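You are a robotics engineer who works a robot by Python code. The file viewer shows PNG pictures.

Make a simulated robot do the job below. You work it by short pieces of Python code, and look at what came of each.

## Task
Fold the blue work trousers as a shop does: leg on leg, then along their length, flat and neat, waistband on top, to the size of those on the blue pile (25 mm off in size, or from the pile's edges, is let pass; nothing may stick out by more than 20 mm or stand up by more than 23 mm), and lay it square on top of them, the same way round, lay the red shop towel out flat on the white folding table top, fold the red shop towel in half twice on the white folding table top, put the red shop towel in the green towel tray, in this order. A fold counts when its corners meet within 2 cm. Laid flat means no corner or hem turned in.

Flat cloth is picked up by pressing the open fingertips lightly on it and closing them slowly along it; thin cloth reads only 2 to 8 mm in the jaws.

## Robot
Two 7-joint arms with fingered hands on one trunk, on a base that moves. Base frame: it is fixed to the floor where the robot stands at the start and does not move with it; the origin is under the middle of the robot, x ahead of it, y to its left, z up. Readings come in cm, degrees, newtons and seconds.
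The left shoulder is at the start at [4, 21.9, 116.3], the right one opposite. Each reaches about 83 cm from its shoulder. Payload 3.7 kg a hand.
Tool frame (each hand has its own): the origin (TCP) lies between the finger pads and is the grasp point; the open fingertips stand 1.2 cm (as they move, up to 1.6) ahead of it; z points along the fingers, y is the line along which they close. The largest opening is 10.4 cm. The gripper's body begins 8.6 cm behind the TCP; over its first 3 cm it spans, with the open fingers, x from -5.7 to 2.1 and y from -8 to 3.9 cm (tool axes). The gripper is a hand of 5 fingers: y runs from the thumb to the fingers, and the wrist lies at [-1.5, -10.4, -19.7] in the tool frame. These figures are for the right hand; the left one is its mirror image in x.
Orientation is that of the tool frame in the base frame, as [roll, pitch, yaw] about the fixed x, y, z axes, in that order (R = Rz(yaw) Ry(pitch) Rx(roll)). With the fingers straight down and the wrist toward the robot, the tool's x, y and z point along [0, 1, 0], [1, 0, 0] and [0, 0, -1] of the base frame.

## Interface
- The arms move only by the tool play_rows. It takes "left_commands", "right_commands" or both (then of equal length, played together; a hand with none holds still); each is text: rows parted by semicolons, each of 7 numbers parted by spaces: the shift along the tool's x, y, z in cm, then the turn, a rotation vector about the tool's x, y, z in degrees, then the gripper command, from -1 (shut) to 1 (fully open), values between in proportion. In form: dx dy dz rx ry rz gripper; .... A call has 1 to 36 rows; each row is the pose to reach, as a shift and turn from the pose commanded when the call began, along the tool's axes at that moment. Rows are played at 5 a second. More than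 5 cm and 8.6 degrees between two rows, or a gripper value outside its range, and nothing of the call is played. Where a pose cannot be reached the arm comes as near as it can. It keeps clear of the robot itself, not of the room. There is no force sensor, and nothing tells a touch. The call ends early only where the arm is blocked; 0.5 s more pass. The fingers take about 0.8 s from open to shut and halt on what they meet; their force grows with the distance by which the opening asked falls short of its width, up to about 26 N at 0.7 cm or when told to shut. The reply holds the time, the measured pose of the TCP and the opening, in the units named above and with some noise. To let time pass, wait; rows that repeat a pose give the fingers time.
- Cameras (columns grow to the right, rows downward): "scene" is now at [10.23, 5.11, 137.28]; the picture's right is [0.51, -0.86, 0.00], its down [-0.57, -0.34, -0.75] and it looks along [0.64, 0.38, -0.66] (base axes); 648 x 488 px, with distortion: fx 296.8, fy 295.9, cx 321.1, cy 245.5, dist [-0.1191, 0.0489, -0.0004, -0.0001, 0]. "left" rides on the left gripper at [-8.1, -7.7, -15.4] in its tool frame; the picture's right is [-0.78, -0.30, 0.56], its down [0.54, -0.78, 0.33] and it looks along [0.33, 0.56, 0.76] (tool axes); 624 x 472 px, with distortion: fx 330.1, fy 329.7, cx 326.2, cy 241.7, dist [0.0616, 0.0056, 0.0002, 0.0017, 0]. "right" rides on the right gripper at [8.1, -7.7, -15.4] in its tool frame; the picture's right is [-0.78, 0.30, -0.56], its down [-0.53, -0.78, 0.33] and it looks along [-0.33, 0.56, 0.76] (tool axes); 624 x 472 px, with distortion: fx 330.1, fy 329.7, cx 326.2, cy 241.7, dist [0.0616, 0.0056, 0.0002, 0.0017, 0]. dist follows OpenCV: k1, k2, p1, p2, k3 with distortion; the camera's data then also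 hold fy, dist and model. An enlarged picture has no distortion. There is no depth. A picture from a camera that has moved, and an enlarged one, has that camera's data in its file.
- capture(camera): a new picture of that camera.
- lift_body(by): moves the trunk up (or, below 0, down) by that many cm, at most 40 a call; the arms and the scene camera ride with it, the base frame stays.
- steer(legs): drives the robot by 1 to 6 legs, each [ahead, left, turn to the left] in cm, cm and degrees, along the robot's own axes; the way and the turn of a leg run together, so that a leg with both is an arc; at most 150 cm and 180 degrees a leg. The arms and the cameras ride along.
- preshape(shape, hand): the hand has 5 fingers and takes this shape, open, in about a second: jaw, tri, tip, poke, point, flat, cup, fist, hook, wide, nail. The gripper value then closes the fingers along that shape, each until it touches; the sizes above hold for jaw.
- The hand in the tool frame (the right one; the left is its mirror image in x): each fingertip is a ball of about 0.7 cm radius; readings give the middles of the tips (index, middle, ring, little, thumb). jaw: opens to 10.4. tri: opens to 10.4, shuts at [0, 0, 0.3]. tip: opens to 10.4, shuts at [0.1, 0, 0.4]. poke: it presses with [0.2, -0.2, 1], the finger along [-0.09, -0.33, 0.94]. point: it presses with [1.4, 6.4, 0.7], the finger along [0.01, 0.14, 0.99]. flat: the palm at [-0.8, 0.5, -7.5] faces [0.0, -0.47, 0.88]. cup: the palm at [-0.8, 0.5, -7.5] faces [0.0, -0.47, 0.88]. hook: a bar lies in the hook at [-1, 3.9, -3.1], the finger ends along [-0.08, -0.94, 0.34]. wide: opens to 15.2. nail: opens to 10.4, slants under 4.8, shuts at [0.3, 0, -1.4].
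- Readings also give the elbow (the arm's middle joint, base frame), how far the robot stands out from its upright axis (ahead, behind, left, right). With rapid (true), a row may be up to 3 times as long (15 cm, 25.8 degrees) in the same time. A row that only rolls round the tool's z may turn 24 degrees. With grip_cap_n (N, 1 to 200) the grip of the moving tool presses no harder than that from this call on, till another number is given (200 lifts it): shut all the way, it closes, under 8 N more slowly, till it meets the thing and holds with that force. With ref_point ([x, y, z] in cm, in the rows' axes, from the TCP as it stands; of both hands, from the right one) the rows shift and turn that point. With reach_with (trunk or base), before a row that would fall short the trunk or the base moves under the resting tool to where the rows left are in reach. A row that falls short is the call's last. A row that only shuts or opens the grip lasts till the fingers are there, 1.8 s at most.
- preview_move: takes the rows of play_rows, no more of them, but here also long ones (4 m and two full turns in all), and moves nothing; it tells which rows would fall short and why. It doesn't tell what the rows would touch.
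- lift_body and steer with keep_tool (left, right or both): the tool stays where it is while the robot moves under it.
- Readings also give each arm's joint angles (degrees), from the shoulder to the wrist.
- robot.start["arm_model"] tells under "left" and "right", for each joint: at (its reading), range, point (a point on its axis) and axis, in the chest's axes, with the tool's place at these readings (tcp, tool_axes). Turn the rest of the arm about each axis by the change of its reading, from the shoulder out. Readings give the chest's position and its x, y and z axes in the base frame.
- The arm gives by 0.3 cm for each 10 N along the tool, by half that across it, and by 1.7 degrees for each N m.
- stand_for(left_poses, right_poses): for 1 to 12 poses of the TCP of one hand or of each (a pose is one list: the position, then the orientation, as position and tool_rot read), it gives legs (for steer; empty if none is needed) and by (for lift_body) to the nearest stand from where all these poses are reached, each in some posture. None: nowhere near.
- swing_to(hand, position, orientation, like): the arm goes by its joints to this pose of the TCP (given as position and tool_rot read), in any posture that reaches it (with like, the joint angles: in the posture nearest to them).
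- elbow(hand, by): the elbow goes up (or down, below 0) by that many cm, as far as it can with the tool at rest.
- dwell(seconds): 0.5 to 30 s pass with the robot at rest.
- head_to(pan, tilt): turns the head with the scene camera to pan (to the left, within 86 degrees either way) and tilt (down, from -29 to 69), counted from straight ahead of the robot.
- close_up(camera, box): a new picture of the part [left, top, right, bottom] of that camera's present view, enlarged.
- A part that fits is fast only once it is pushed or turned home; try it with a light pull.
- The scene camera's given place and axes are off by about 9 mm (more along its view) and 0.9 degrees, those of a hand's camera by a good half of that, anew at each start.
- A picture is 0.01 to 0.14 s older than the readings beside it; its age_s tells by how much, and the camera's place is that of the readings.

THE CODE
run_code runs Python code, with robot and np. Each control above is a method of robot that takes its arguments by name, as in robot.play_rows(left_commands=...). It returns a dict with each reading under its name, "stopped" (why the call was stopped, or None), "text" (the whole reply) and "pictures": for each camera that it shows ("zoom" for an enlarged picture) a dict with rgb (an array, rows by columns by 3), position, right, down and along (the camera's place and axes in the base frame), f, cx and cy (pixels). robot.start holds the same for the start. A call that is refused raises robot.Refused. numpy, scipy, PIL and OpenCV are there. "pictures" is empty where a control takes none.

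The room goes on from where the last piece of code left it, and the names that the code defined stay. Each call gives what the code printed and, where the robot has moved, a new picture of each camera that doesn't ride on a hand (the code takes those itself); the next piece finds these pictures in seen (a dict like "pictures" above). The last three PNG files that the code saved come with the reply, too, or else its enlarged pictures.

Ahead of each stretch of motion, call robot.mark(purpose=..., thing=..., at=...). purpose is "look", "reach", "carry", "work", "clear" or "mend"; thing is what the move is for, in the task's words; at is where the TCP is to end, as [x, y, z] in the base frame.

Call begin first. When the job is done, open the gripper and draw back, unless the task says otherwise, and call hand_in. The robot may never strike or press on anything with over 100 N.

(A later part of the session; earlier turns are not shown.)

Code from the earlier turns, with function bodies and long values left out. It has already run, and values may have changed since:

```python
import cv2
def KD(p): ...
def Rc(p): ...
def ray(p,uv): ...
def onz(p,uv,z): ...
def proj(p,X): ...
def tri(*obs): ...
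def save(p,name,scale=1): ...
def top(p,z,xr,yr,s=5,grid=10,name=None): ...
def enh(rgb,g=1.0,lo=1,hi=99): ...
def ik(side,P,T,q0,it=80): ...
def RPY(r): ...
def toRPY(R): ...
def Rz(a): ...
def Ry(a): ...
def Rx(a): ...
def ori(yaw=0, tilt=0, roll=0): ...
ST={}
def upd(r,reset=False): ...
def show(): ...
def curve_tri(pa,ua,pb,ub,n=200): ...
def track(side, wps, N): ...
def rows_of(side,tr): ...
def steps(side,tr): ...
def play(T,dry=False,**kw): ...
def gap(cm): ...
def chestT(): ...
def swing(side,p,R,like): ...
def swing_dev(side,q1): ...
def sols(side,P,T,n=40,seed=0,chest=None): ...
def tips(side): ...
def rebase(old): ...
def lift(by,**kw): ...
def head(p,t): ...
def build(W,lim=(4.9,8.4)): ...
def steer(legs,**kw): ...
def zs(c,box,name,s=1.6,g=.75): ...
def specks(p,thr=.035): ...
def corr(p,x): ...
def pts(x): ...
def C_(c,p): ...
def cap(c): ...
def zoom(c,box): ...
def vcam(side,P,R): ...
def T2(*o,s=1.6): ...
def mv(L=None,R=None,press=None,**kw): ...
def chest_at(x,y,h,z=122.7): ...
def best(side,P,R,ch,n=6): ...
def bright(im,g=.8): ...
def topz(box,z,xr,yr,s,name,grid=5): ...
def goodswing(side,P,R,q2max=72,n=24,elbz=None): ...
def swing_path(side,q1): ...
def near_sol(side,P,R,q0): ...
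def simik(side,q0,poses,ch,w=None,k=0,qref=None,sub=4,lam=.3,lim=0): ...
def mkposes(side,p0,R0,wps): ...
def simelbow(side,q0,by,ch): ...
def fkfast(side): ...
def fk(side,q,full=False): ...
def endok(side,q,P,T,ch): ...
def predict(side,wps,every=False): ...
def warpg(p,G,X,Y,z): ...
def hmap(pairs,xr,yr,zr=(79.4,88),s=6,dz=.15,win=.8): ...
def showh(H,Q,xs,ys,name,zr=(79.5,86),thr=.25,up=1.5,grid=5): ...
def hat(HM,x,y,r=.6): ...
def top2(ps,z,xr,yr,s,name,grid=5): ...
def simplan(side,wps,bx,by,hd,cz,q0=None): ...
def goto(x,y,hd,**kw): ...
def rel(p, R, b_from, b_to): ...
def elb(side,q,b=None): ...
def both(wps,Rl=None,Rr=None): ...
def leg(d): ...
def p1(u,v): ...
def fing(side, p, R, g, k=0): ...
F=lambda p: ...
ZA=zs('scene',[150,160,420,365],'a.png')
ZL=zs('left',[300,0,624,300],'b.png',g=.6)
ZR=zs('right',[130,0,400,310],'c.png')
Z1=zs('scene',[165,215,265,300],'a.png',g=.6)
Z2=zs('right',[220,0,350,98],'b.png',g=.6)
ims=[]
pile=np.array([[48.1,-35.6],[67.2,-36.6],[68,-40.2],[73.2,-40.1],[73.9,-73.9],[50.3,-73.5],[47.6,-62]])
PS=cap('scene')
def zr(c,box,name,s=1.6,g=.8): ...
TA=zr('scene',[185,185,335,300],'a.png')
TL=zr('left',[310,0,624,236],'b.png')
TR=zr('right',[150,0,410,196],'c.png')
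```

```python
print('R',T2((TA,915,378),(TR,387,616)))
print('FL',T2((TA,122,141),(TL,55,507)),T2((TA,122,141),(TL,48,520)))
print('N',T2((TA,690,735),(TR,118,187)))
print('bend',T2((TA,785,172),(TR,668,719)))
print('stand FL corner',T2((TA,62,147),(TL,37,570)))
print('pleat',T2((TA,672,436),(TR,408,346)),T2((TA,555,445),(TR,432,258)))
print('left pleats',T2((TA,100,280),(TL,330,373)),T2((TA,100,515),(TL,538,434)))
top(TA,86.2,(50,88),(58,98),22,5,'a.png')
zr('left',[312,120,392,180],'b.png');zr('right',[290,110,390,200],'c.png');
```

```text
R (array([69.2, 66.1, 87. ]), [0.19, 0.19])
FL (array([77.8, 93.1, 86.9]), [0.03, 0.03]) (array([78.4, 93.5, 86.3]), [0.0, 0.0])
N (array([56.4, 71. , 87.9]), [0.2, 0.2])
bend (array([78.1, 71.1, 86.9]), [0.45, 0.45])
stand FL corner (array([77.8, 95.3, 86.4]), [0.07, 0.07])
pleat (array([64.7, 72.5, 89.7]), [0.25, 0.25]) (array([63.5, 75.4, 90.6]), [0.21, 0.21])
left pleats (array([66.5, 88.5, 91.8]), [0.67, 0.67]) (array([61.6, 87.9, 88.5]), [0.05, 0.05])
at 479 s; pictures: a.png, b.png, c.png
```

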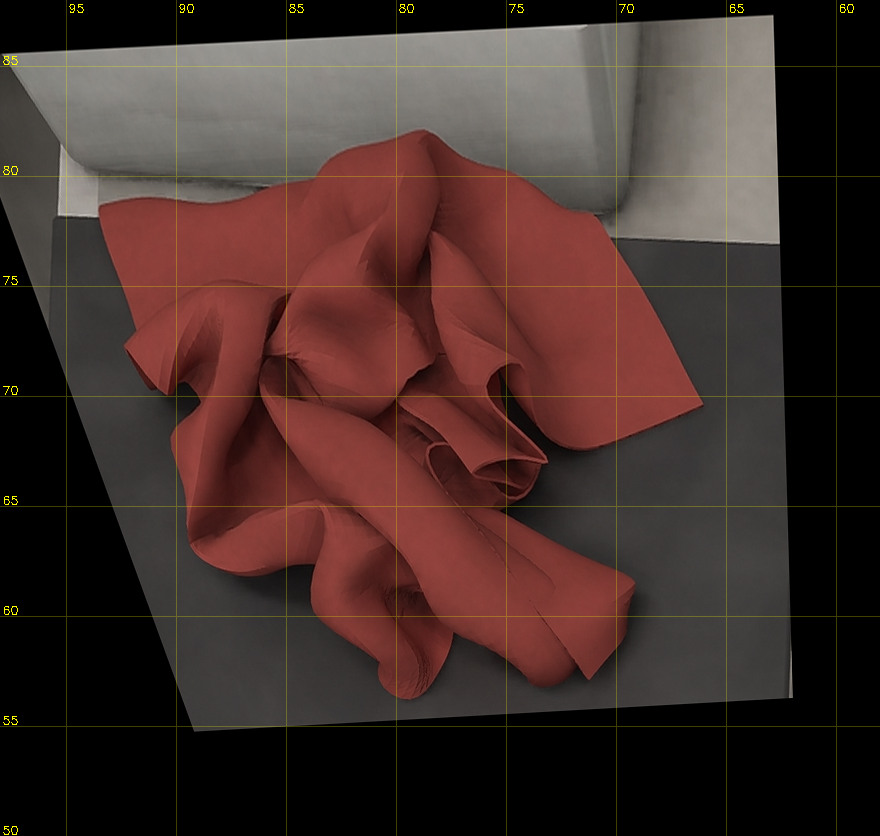

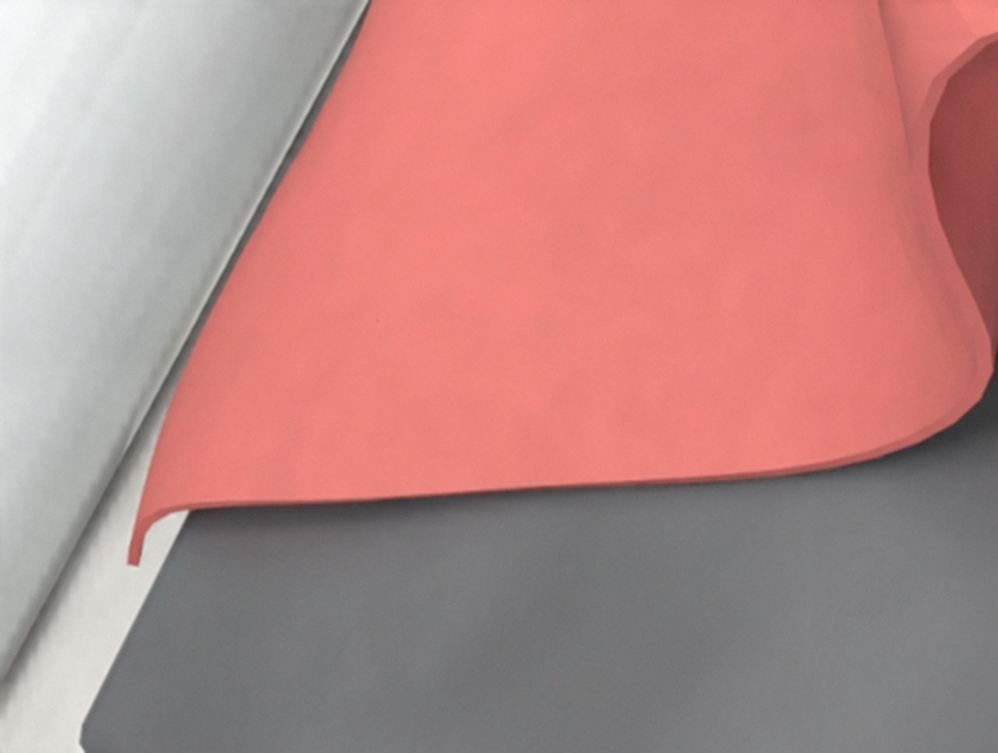

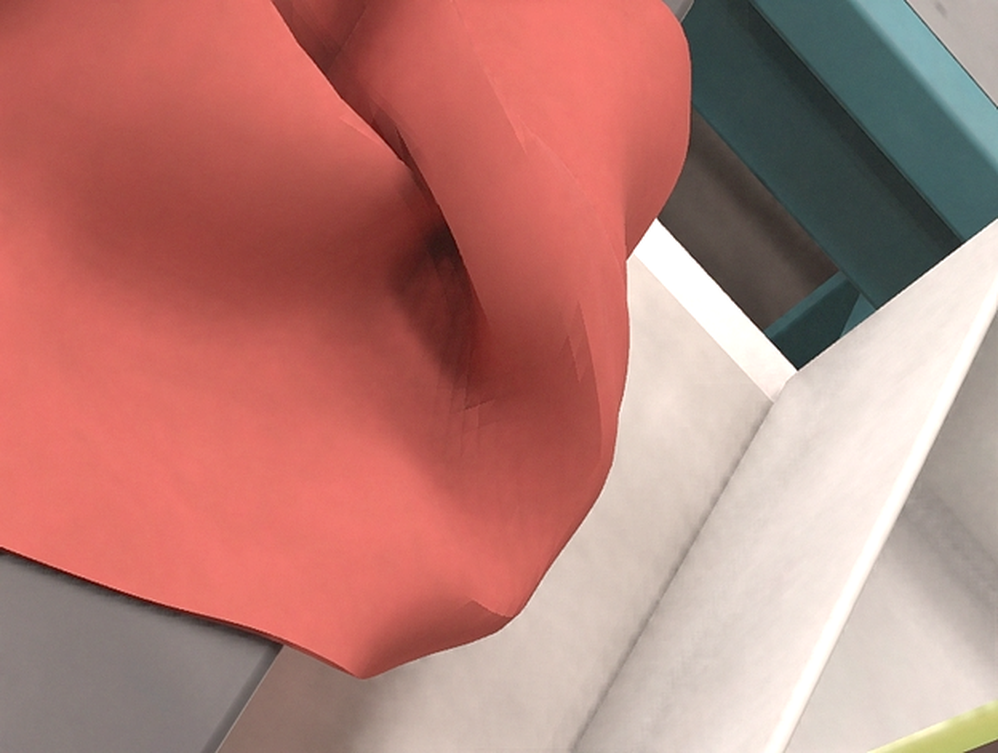

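```python
bs=np.array((*ST['robot x, y, heading'],ST['chest position'][2]))
for dz in (0,10):
  b=bs+[0,0,0,dz]
  for yw,rl in((-45,0),(-45,8),(-30,5),(-55,8)):
    W=[(8,[73,60,100+dz/2],ori(25,3,0),0),(18,[71,68.6,92],ori(yw,0,rl),0),(21,[71,68.6,87.8],ori(yw,0,rl),0)]
    e,m,q,Q=simplan('right',W,*b)
    W2=[(10,[70,62,112+dz],ori(10,10,0),0)]
    print(dz,yw,rl,round(e,1),m,q,elb('right',q,b),simplan('right',W2,*b,q)[:3])
  W=[(10,[75.9,90.8,92],ori(-12,0,0),0),(13,[75.9,90.8,87.8],ori(-12,0,0),0)]
  e,m,q,Q=simplan('left',W,*b);print('left',round(e,1),m,q,simplan('left',[(10,[70,92,112+dz],ori(-12,10,0),0)],*b,q)[:3])
```

```text
0 -45 0 0.4 [74. 30. 52. 27. 46.  0. 38.] [  86.    7.  -95.   89.   61. -112.  134.] [ 62.   46.  110.3] (0.0, array([59., 31., 52., 27., 95.,  3., 39.]), array([111.,  36., -79., 117.,  69., -96.,  79.]))
0 -45 8 0.2 [75. 34. 55. 27. 46.  0. 33.] [  83.   11.  -92.   97.   53. -112.  139.] [ 62.   43.7 108.7] (0.0, array([61., 35., 55., 26., 96.,  3., 34.]), array([109.,  36., -77., 117.,  68., -97.,  78.]))
0 -30 5 0.0 [75. 37. 54. 27. 46.  6. 47.] [  84.   14.  -93.  101.   51. -105.  125.] [ 62.2  42.1 109.3] (0.0, array([61., 38., 54., 26., 96., 10., 48.]), array([109.,  36., -76., 117.,  68., -98.,  78.]))
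0 -55 8 0.7 [75. 31. 51. 27. 46.  0. 23.] [  87.    8.  -96.   92.   61. -112.  149.] [ 62.1  45.4 110.8] (0.0, array([56., 32., 51., 26., 93.,  3., 24.]), array([114.,  37., -82., 117.,  71., -94.,  79.]))
left 0.0 [ 83.  69.  65.  33.  71.  46. 142.] [ 78.  46. -82.  93.  64. -56.  30.] (0.0, array([ 71.,  70.,  65.,  38.,  84.,  41., 141.]), array([ 99.,  55., -69., 106.,  80., -74.,  30.]))
10 -45 0 0.0 [82. 29. 55. 26. 46.  1. 41.] [  69.    6.  -92.   83.   43. -109.  131.] [ 59.9  46.2 111.2] (0.0, array([67., 30., 55., 25., 99.,  3., 42.]), array([ 103.,   34.,  -70.,  117.,   65., -102.,   76.]))
10 -45 8 0.0 [82. 33. 56. 25. 46.  2. 36.] [  67.   10.  -91.   90.   36. -107.  136.] [ 59.8  43.9 110.3] (0.0, array([67., 34., 56., 25., 99.,  5., 37.]), array([ 103.,   34.,  -70.,  117.,   65., -102.,   76.]))
10 -30 5 0.0 [82. 37. 53. 26. 46.  9. 48.] [  69.   14.  -94.   95.   36. -100.  124.] [ 60.2  41.7 111.3] (0.0, array([66., 38., 53., 25., 99., 10., 49.]), array([ 104.,   35.,  -71.,  117.,   65., -102.,   76.]))
10 -55 8 0.5 [82. 30. 55. 25. 46.  0. 28.] [  68.    7.  -92.   85.   41. -110.  144.] [ 59.8  45.6 110.7] (0.0, array([65., 31., 55., 25., 98.,  2., 29.]), array([ 105.,   35.,  -72.,  117.,   66., -101.,   77.]))
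left 0.0 [ 83.  66.  62.  33.  71.  46. 141.] [ 68.  43. -85.  87.  56. -46.  31.] (0.0, array([ 71.,  67.,  62.,  37.,  84.,  40., 139.]), array([ 99.,  55., -69., 106.,  80., -75.,  30.]))
at 479 s; pictures: none, as the robot has not moved
```

```python
RRt=ori(-32,0,4);RLt=ori(-12,0,0)
WR=[(9,[73,60,100],ori(28,3,0),gap(4)),(19,[71.2,68.6,91.5],RRt,gap(3.6))]
WL=[(11,[72,96,98.5],ori(-18,-2,2),gap(4.5)),(19,[75.9,90.8,91.5],RLt,gap(3.6))]
print(simplan('left',WL,*bs)[:3],simplan('right',WR,*bs)[:3])
robot.mark(purpose='reach',thing='red shop towel',at=[71.2,68.6,87.8])
mv(L=WL,R=WR);show();print(tips('left').round(1),tips('right').round(1))
TA=zr('scene',[170,150,370,300],'a.png');TL=cap('left');save(TL,'b.png',1.6);TR=cap('right');save(TR,'c.png',1.6)
```

```text
(0.0, array([ 82.,  69.,  66.,  33.,  70.,  45., 143.]), array([ 82.,  46., -81.,  94.,  68., -60.,  29.])) (0.0, array([75., 36., 58., 27., 46.,  5., 48.]), array([  87.,   13.,  -89.,  100.,   54., -110.,  124.]))
left [75.86, 90.87, 91.46] [179.9, 0.1, 78.0] gap 3.56 q [81.9, 45.8, -80.1, 94.2, 67.4, -60.9, 29.1] elb [41.13, 110.71, 109.34] cmd [75.9 90.8 91.5]
right [71.16, 68.48, 91.54] [-180.0, -3.8, 58.1] gap 3.63 q [97.5, 13.2, -100.2, 100.0, 64.6, -101.1, 128.9] elb [61.62, 42.48, 115.9] cmd [71.2 68.6 91.5]
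t 484.6 base [22.27, 62.96, 10.7] chest [22.35, 63.1, 112.27] stopped None
[[78.2 89.8 91.1]
 [78.6 91.4 91.1]
 [79.1 93.  91.5]
 [79.4 94.4 92.7]
 [73.3 91.4 91.1]] [[73.6 67.7 91.2]
 [72.7 66.2 91. ]
 [71.9 64.7 91.3]
 [71.2 63.2 92.4]
 [68.9 69.9 91.2]]
at 485 s; pictures: scene, a.png, b.png, c.png
```

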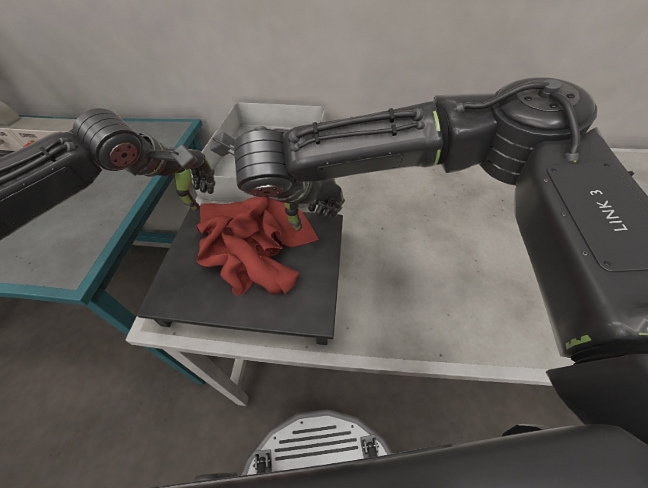

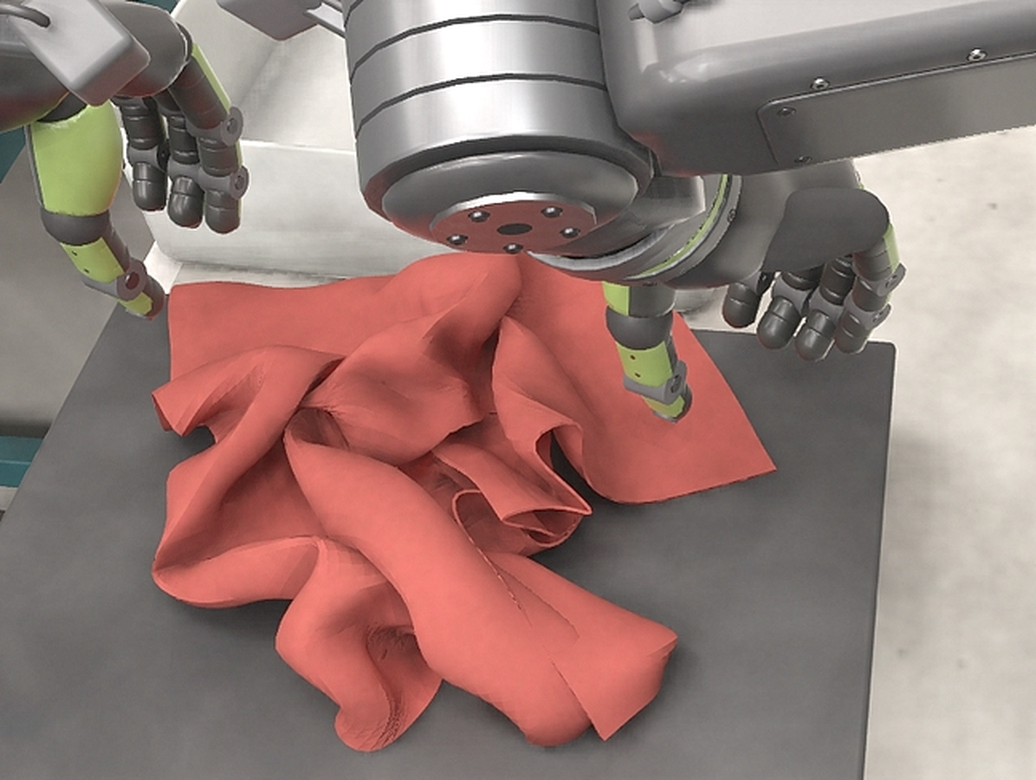

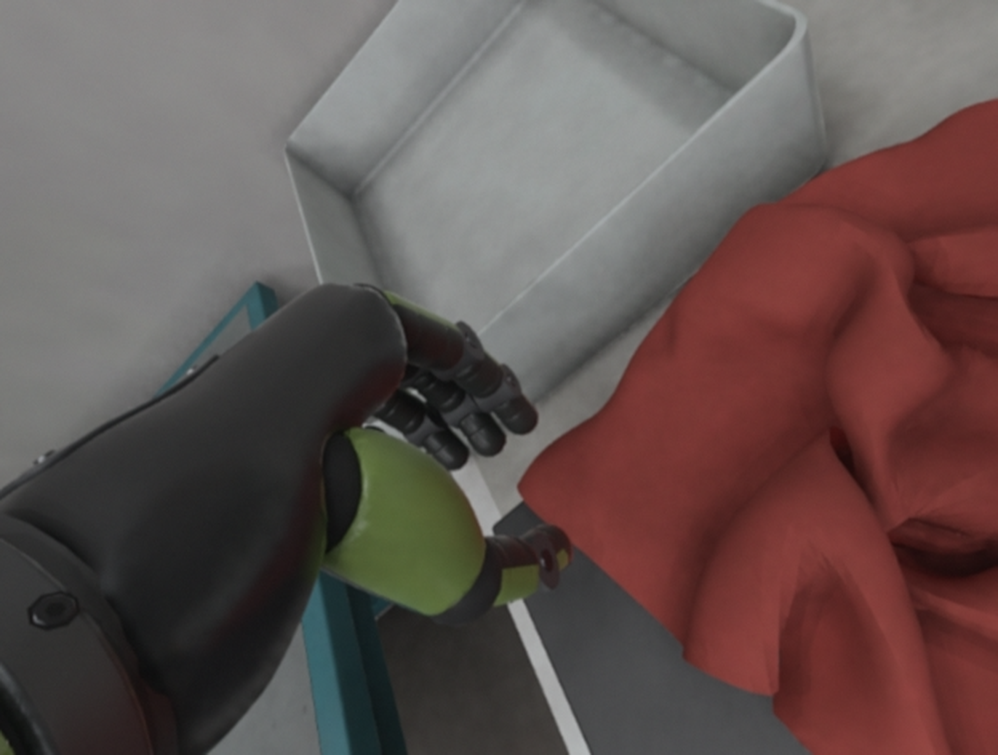

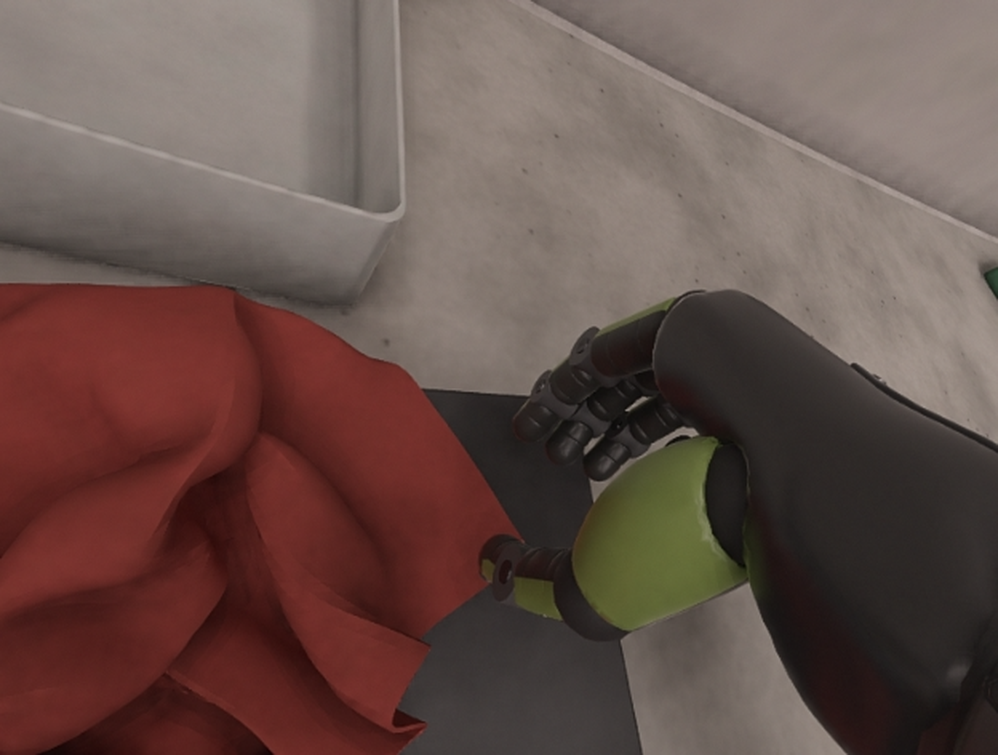

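```python
def ov(p,z,xr,yr,s,pts,grid=2):
    q=dict(p);q['rgb']=np.clip(p['rgb'].astype('f4')*1.4,0,255).astype('u1');im=top(q,z,xr,yr,s,grid)
    for P in pts: cv2.circle(im,(int((yr[1]-P[1])*s),int((xr[1]-P[0])*s)),int(.7*s),(0,255,255),1)
    return im
a=np.hstack([ov(TA,86.9,(68,84),(84,98),30,tips('left')),ov(TL,86.9,(68,84),(84,98),30,tips('left'))])
b=np.hstack([ov(TA,86.9,(64,80),(61,75),30,tips('right')),ov(TR,86.9,(64,80),(61,75),30,tips('right'))])
save(np.vstack([a,b]),'a.png')
print(T2((TA,896,344),(TR,578,400)))
```

```text
(array([76.2, 61.4, 86.9]), [0.05, 0.05])
at 485 s; pictures: a.png
```

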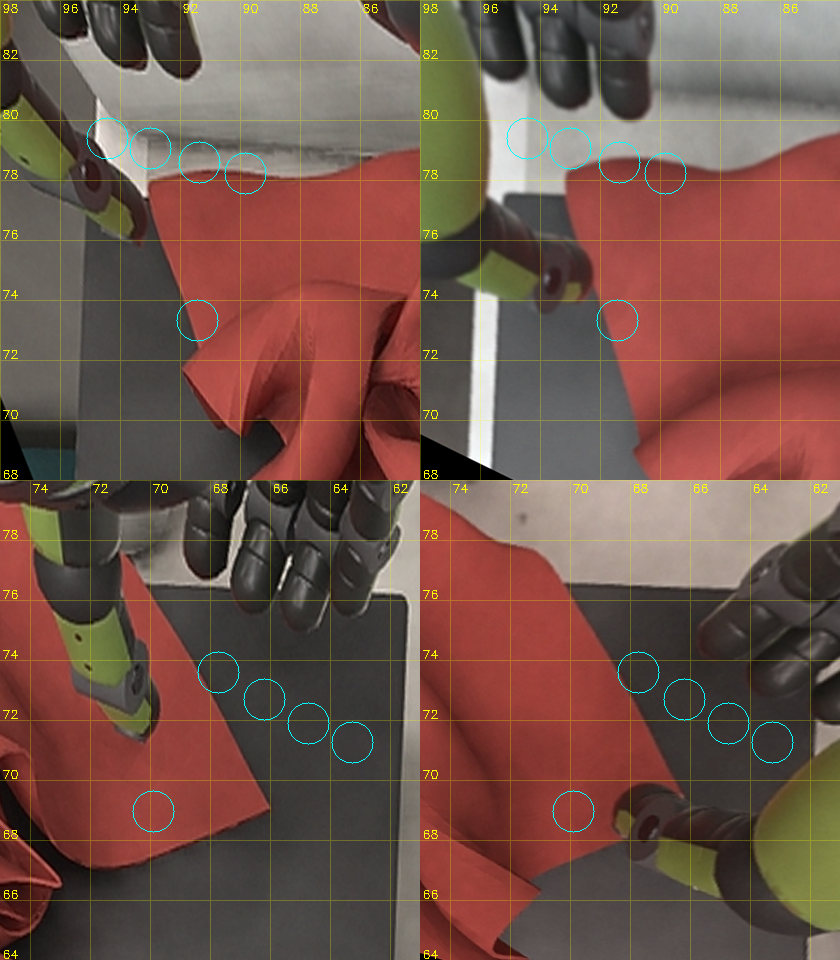

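```python
RLt=ori(-5,0,0);RRt=ori(-32,0,0)
WL=[(3,[75.7,90.2,87.8],RLt,gap(3.6)),(4,[75.7,90.2,87.8],RLt,gap(3.6)),(10,[75.7,90.2,87.8],RLt,-1),(12,[75.7,90.2,87.8],RLt,-1)]
WR=[(3,[71.2,69.3,87.8],RRt,gap(3.6)),(4,[71.2,69.3,87.8],RRt,gap(3.6)),(10,[71.2,69.3,87.8],RRt,-1),(12,[71.2,69.3,87.8],RRt,-1)]
mv(L=WL,R=WR,press=True);show();print(tips('left').round(1),tips('right').round(1))
TA=zr('scene',[170,150,370,300],'a.png');zr('left',[240,210,440,360],'b.png');zr('right',[220,220,420,370],'c.png');
```

```text
left [75.63, 90.17, 88.23] [179.7, -0.1, 84.8] gap 0.02 q [78.4, 44.1, -82.4, 95.7, 57.8, -60.7, 41.6] elb [41.65, 109.81, 108.24] cmd [75.7 90.2 87.8]
right [71.27, 69.57, 88.12] [179.7, -0.6, 58.1] gap 0.62 q [93.4, 9.3, -102.8, 94.3, 62.6, -100.1, 127.7] elb [61.61, 44.66, 113.95] cmd [71.2 69.3 87.8]
t 489.8 base [22.27, 62.96, 10.7] chest [22.26, 63.12, 112.8] stopped None
[[76.  89.6 87.9]
 [75.6 91.4 87.9]
 [75.9 92.9 88.2]
 [76.3 94.4 89.5]
 [75.7 90.5 88. ]] [[72.5 69.2 87.8]
 [71.6 68.2 87.7]
 [70.3 66.8 88.1]
 [69.7 65.6 89.2]
 [71.1 69.7 88.1]]
at 492 s; pictures: scene, a.png, b.png, c.png
```

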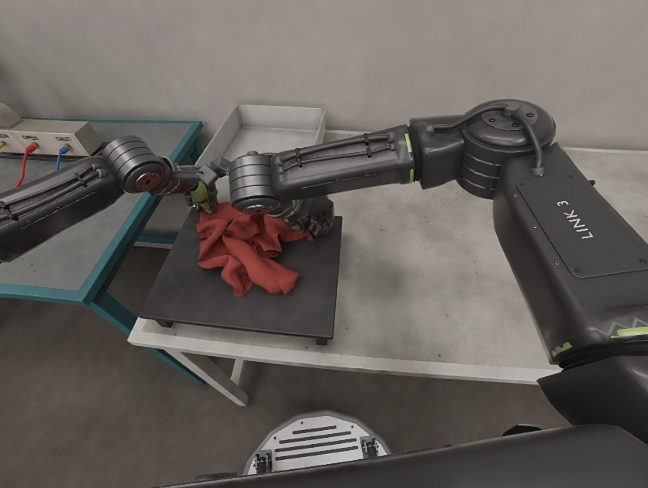

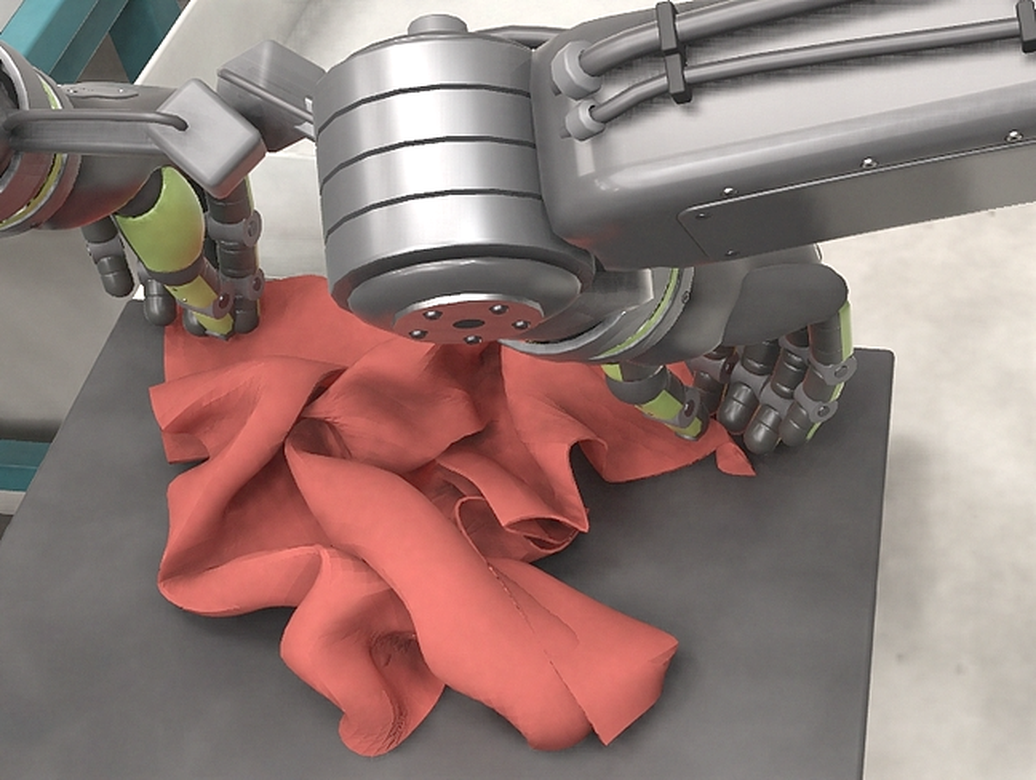

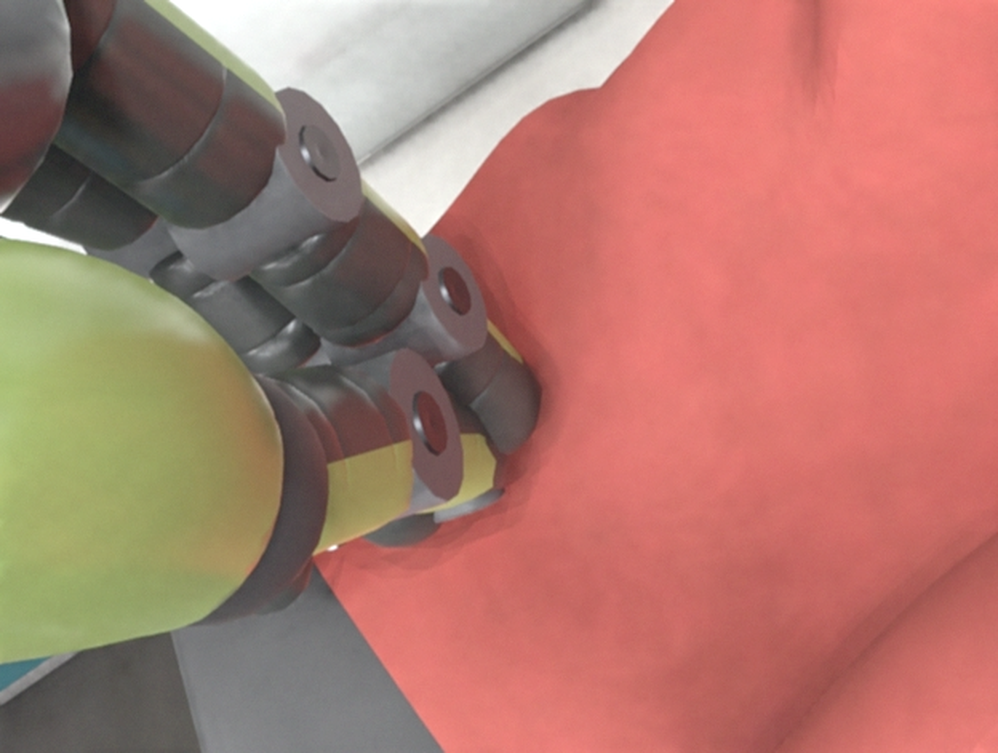

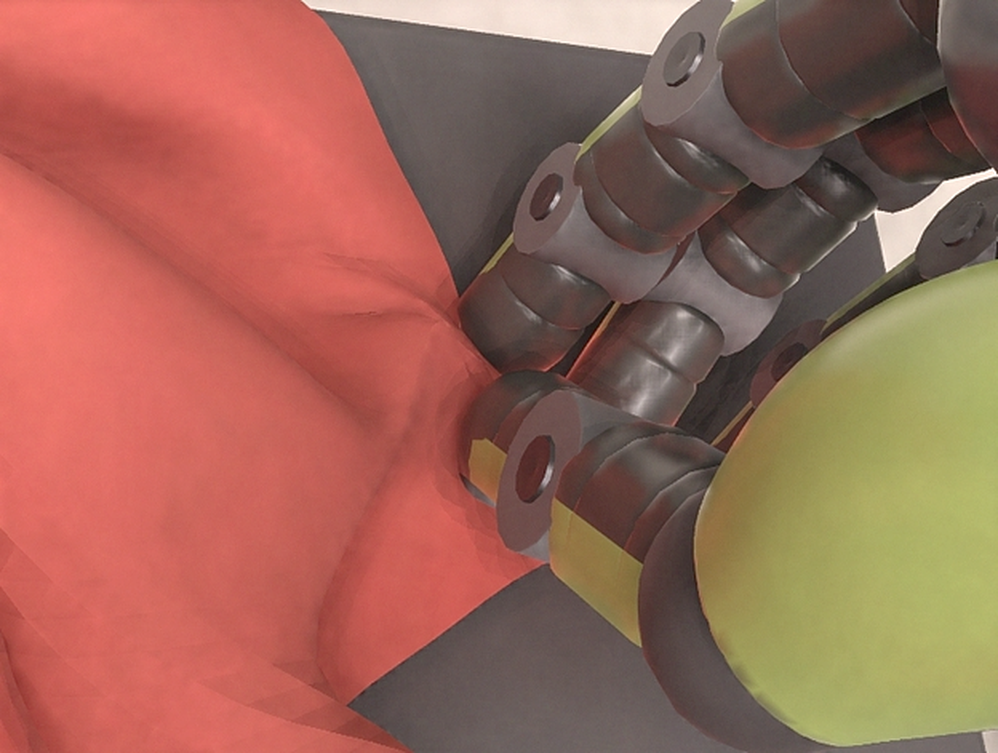

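```python
robot.mark(purpose='mend',thing='red shop towel',at=[75,90,87.8])
mv(L=[(1,[75.7,90.2,89.2],RLt,-1),(4,[75,89.8,91],RLt,gap(4))],R=[(4,[71.2,69.5,91.5],RRt,-1)]);show();print(tips('left').round(1),tips('right').round(1))
TA=zr('scene',[170,150,370,300],'a.png');TL=zr('left',[240,180,520,400],'b.png');TR=zr('right',[220,220,420,370],'c.png');
```

```text
left [75.13, 89.77, 91.05] [-180.0, -0.1, 84.9] gap 3.39 q [80.9, 44.8, -80.7, 98.2, 60.1, -64.7, 41.7] elb [41.64, 110.13, 109.43] cmd [75.  89.8 91. ]
right [71.16, 69.62, 91.51] [180.0, -0.4, 58.2] gap 0.54 q [96.3, 9.7, -99.7, 94.8, 65.5, -103.0, 125.8] elb [61.56, 44.71, 115.78] cmd [71.2 69.5 91.5]
t 493.0 base [22.27, 62.96, 10.7] chest [22.39, 63.06, 112.65] stopped None
[[77.8 88.9 90.7]
 [77.7 90.6 90.6]
 [77.9 92.4 91.1]
 [78.3 93.8 92.2]
 [72.5 90.1 90.8]] [[72.5 69.5 91.1]
 [71.5 68.2 91.1]
 [70.1 67.1 91.5]
 [69.6 65.7 92.7]
 [71.1 69.9 91.5]]
at 494 s; pictures: scene, a.png, b.png, c.png
```

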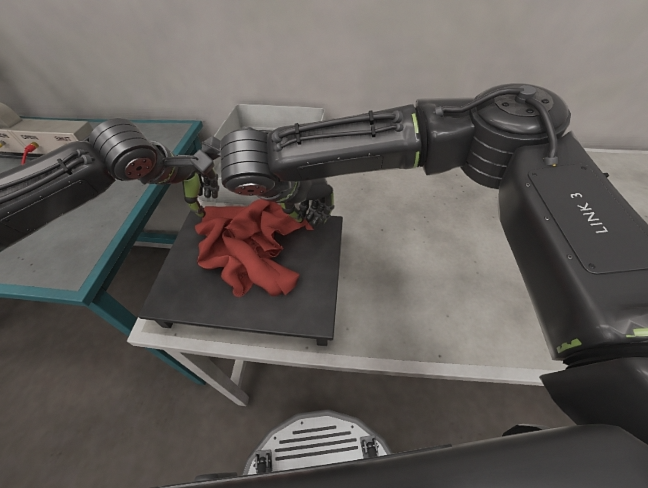

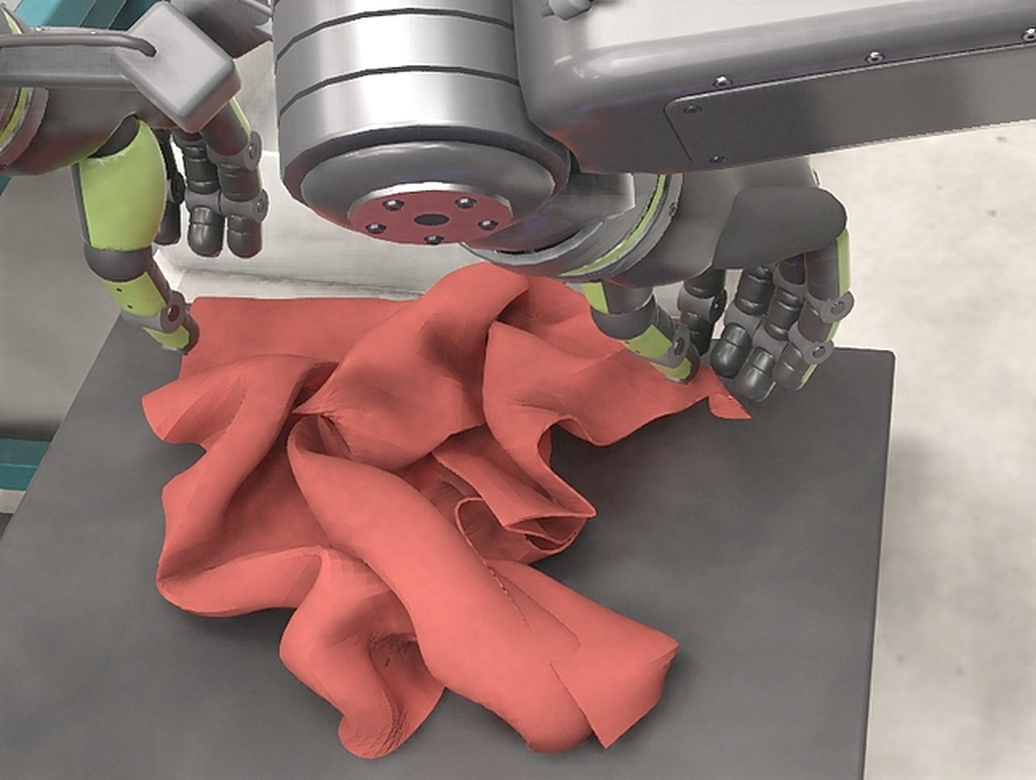

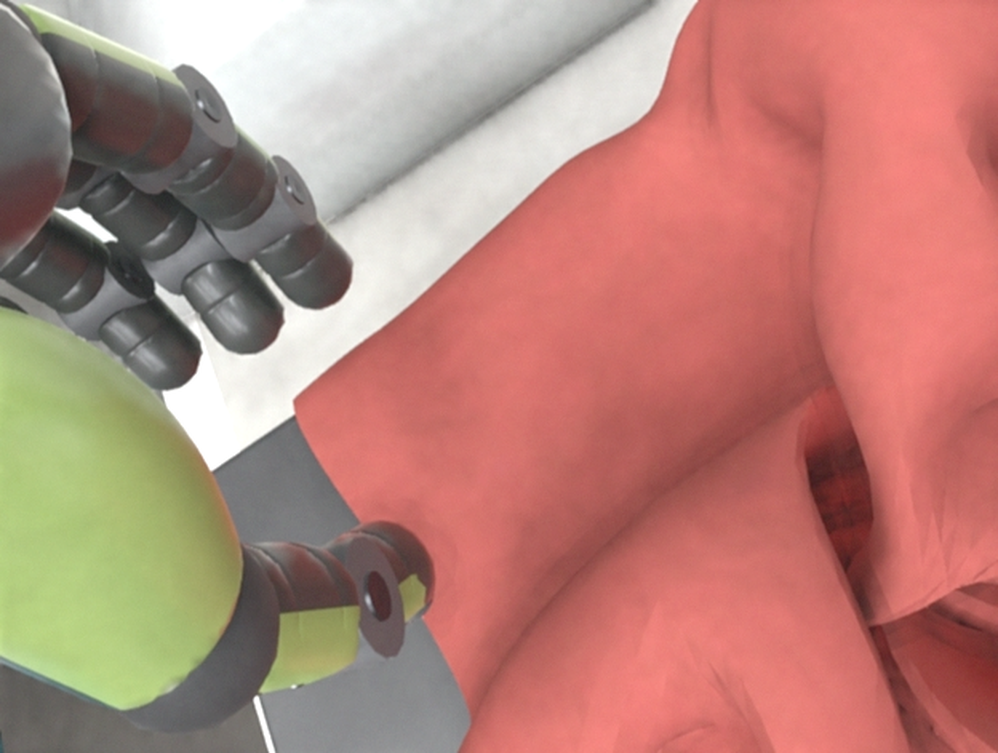

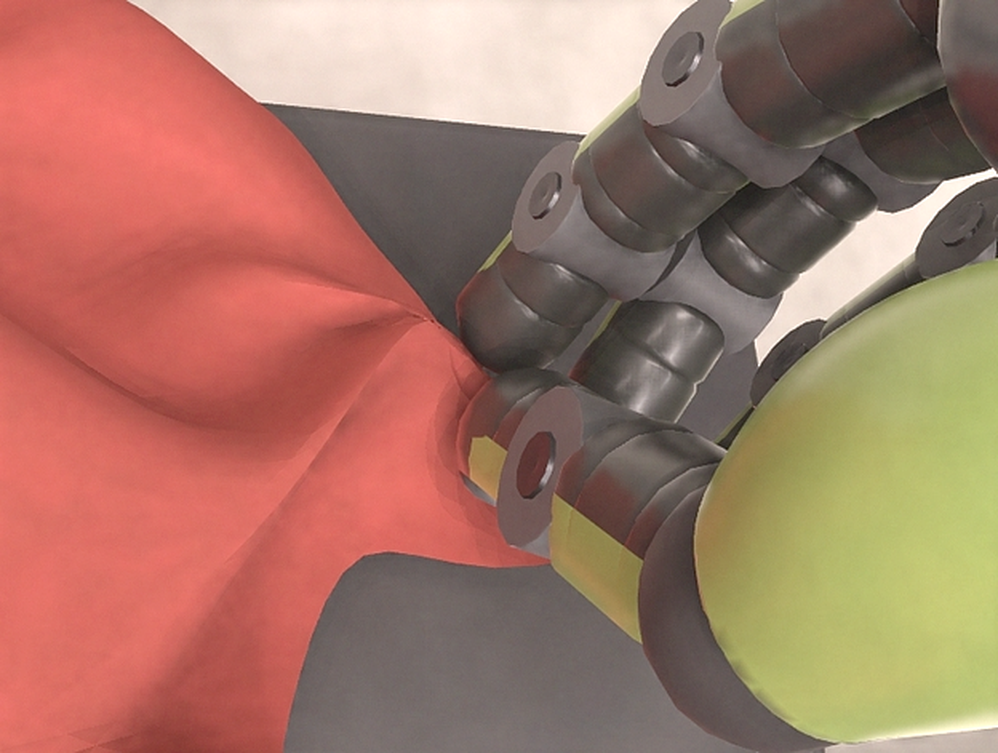

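```python
a=np.hstack([ov(TA,87,(68,84),(83,97),30,tips('left')),ov(TL,87,(68,84),(83,97),30,tips('left'))]);save(a,'a.png')
print(T2((TA,193,297),(TL,293,401)))
print(ST['left_fingertips'],ST['right_fingertips'])
```

```text
(array([77.6, 92.2, 87. ]), [0.04, 0.04])
[[-0.61, 2.71, 0.38], [1.08, 2.53, 0.47], [2.82, 2.56, -0.01], [4.34, 2.81, -1.19], [0.07, -2.68, 0.23]] [[0.64, 1.17, 0.38], [-1.0, 1.06, 0.39], [-2.73, 0.44, -0.01], [-4.13, 0.7, -1.2], [0.19, -0.22, 0.01]]
at 494 s; pictures: a.png
```

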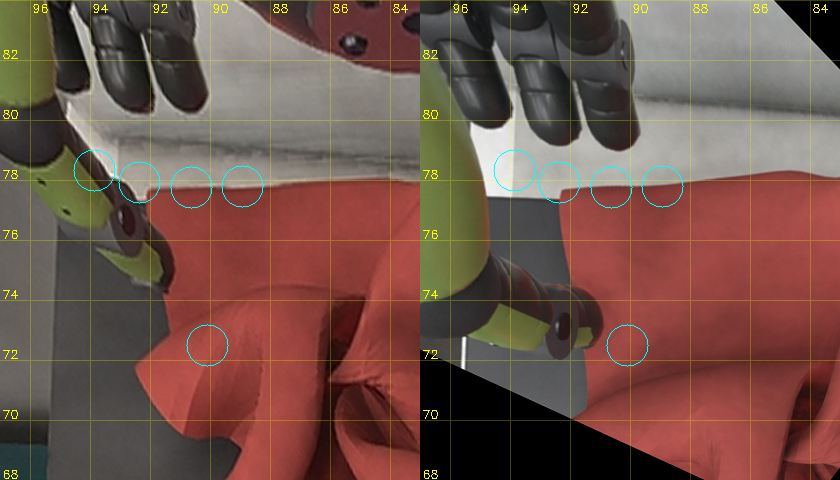

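```python
RLt=ori(-4,3,0)
WL=[(3,[74.1,89.6,87.75],RLt,gap(3.9)),(4,[74.1,89.6,87.75],RLt,gap(3.9)),(11,[74.1,89.6,87.75],RLt,-1),(13,[74.1,89.6,87.75],RLt,-1)]
mv(L=WL,press=True);show();print(tips('left').round(1),ST['left_fingertips'])
TA=zr('scene',[170,150,370,300],'a.png');zr('left',[240,210,440,360],'b.png');
```

```text
left [74.07, 89.43, 88.25] [176.5, 0.1, 86.1] gap 0.0 q [76.1, 47.1, -81.4, 102.8, 51.7, -60.8, 48.0] elb [40.04, 111.06, 107.47] cmd [74.1  89.6  87.75]
right [71.14, 69.59, 91.51] [180.0, -0.4, 58.2] gap 0.54 q [96.2, 9.6, -99.8, 94.7, 65.4, -102.9, 125.7] elb [61.56, 44.71, 115.78] cmd [71.16 69.62 91.51]
t 498.0 base [22.27, 62.96, 10.7] chest [22.31, 63.08, 112.67] stopped None
[[75.  88.8 87.8]
 [74.5 90.5 87.9]
 [74.3 92.2 88.2]
 [74.5 93.6 89.4]
 [73.8 89.4 87.9]] [[-0.6, 0.91, 0.53], [1.07, 0.38, 0.4], [2.76, 0.05, 0.01], [4.2, 0.18, -1.18], [-0.04, -0.29, 0.35]]
at 499 s; pictures: scene, a.png, b.png
```

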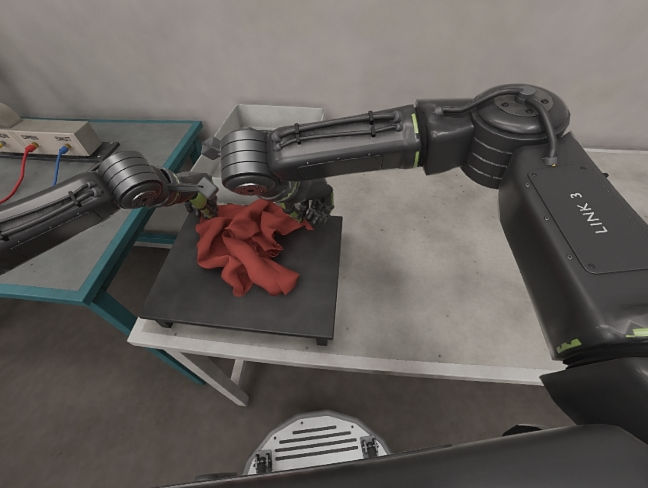

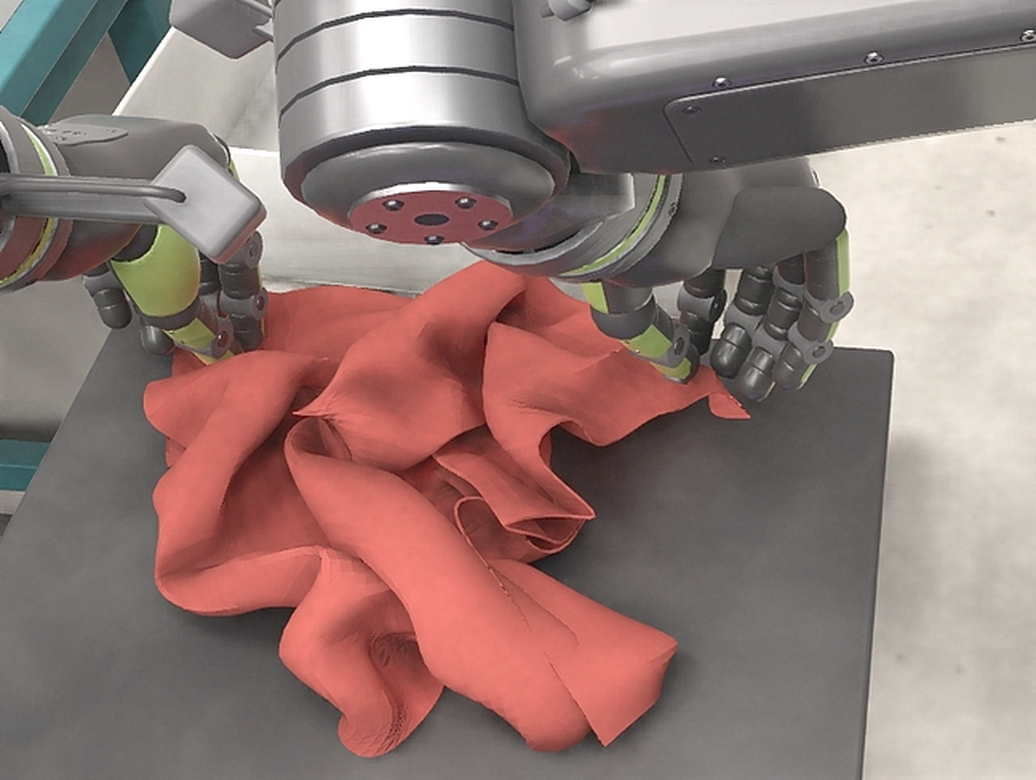

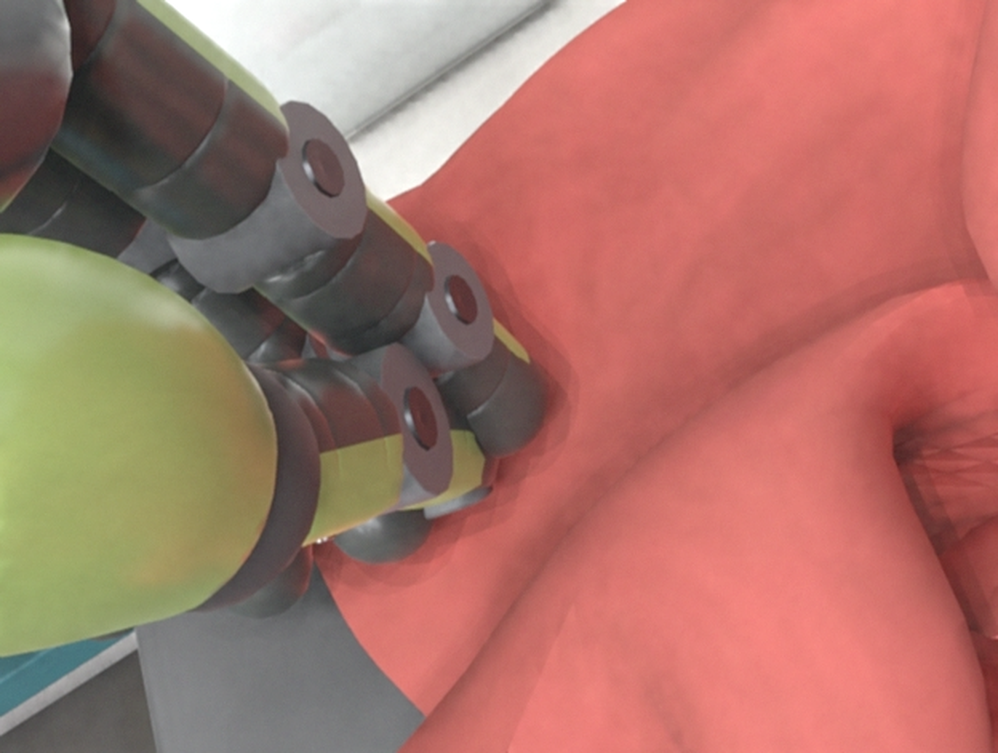

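```python
mv(L=[(1,[74.1,89.6,89.2],RLt,-1),(4,[74.6,90.3,91.2],ori(-12,2,0),gap(4))]);show()
TA=zr('scene',[170,170,290,260],'a.png');TL=zr('left',[240,180,520,400],'b.png')
a=np.hstack([ov(TA,87,(68,84),(83,97),30,tips('left')),ov(TL,87,(68,84),(83,97),30,tips('left'))]);save(a,'c.png')
```

```text
left [74.42, 90.38, 91.26] [177.9, -0.1, 78.1] gap 3.35 q [80.3, 48.3, -80.7, 99.8, 63.5, -59.0, 33.4] elb [40.06, 111.45, 109.64] cmd [74.6 90.3 91.2]
right [71.16, 69.62, 91.49] [180.0, -0.4, 58.2] gap 0.54 q [96.2, 9.7, -99.8, 94.8, 65.4, -102.9, 125.8] elb [61.7, 44.51, 115.89] cmd [71.14 69.59 91.51]
t 503.1 base [22.27, 62.96, 10.7] chest [22.42, 63.13, 112.62] stopped None
at 503 s; pictures: scene, a.png, b.png, c.png
```

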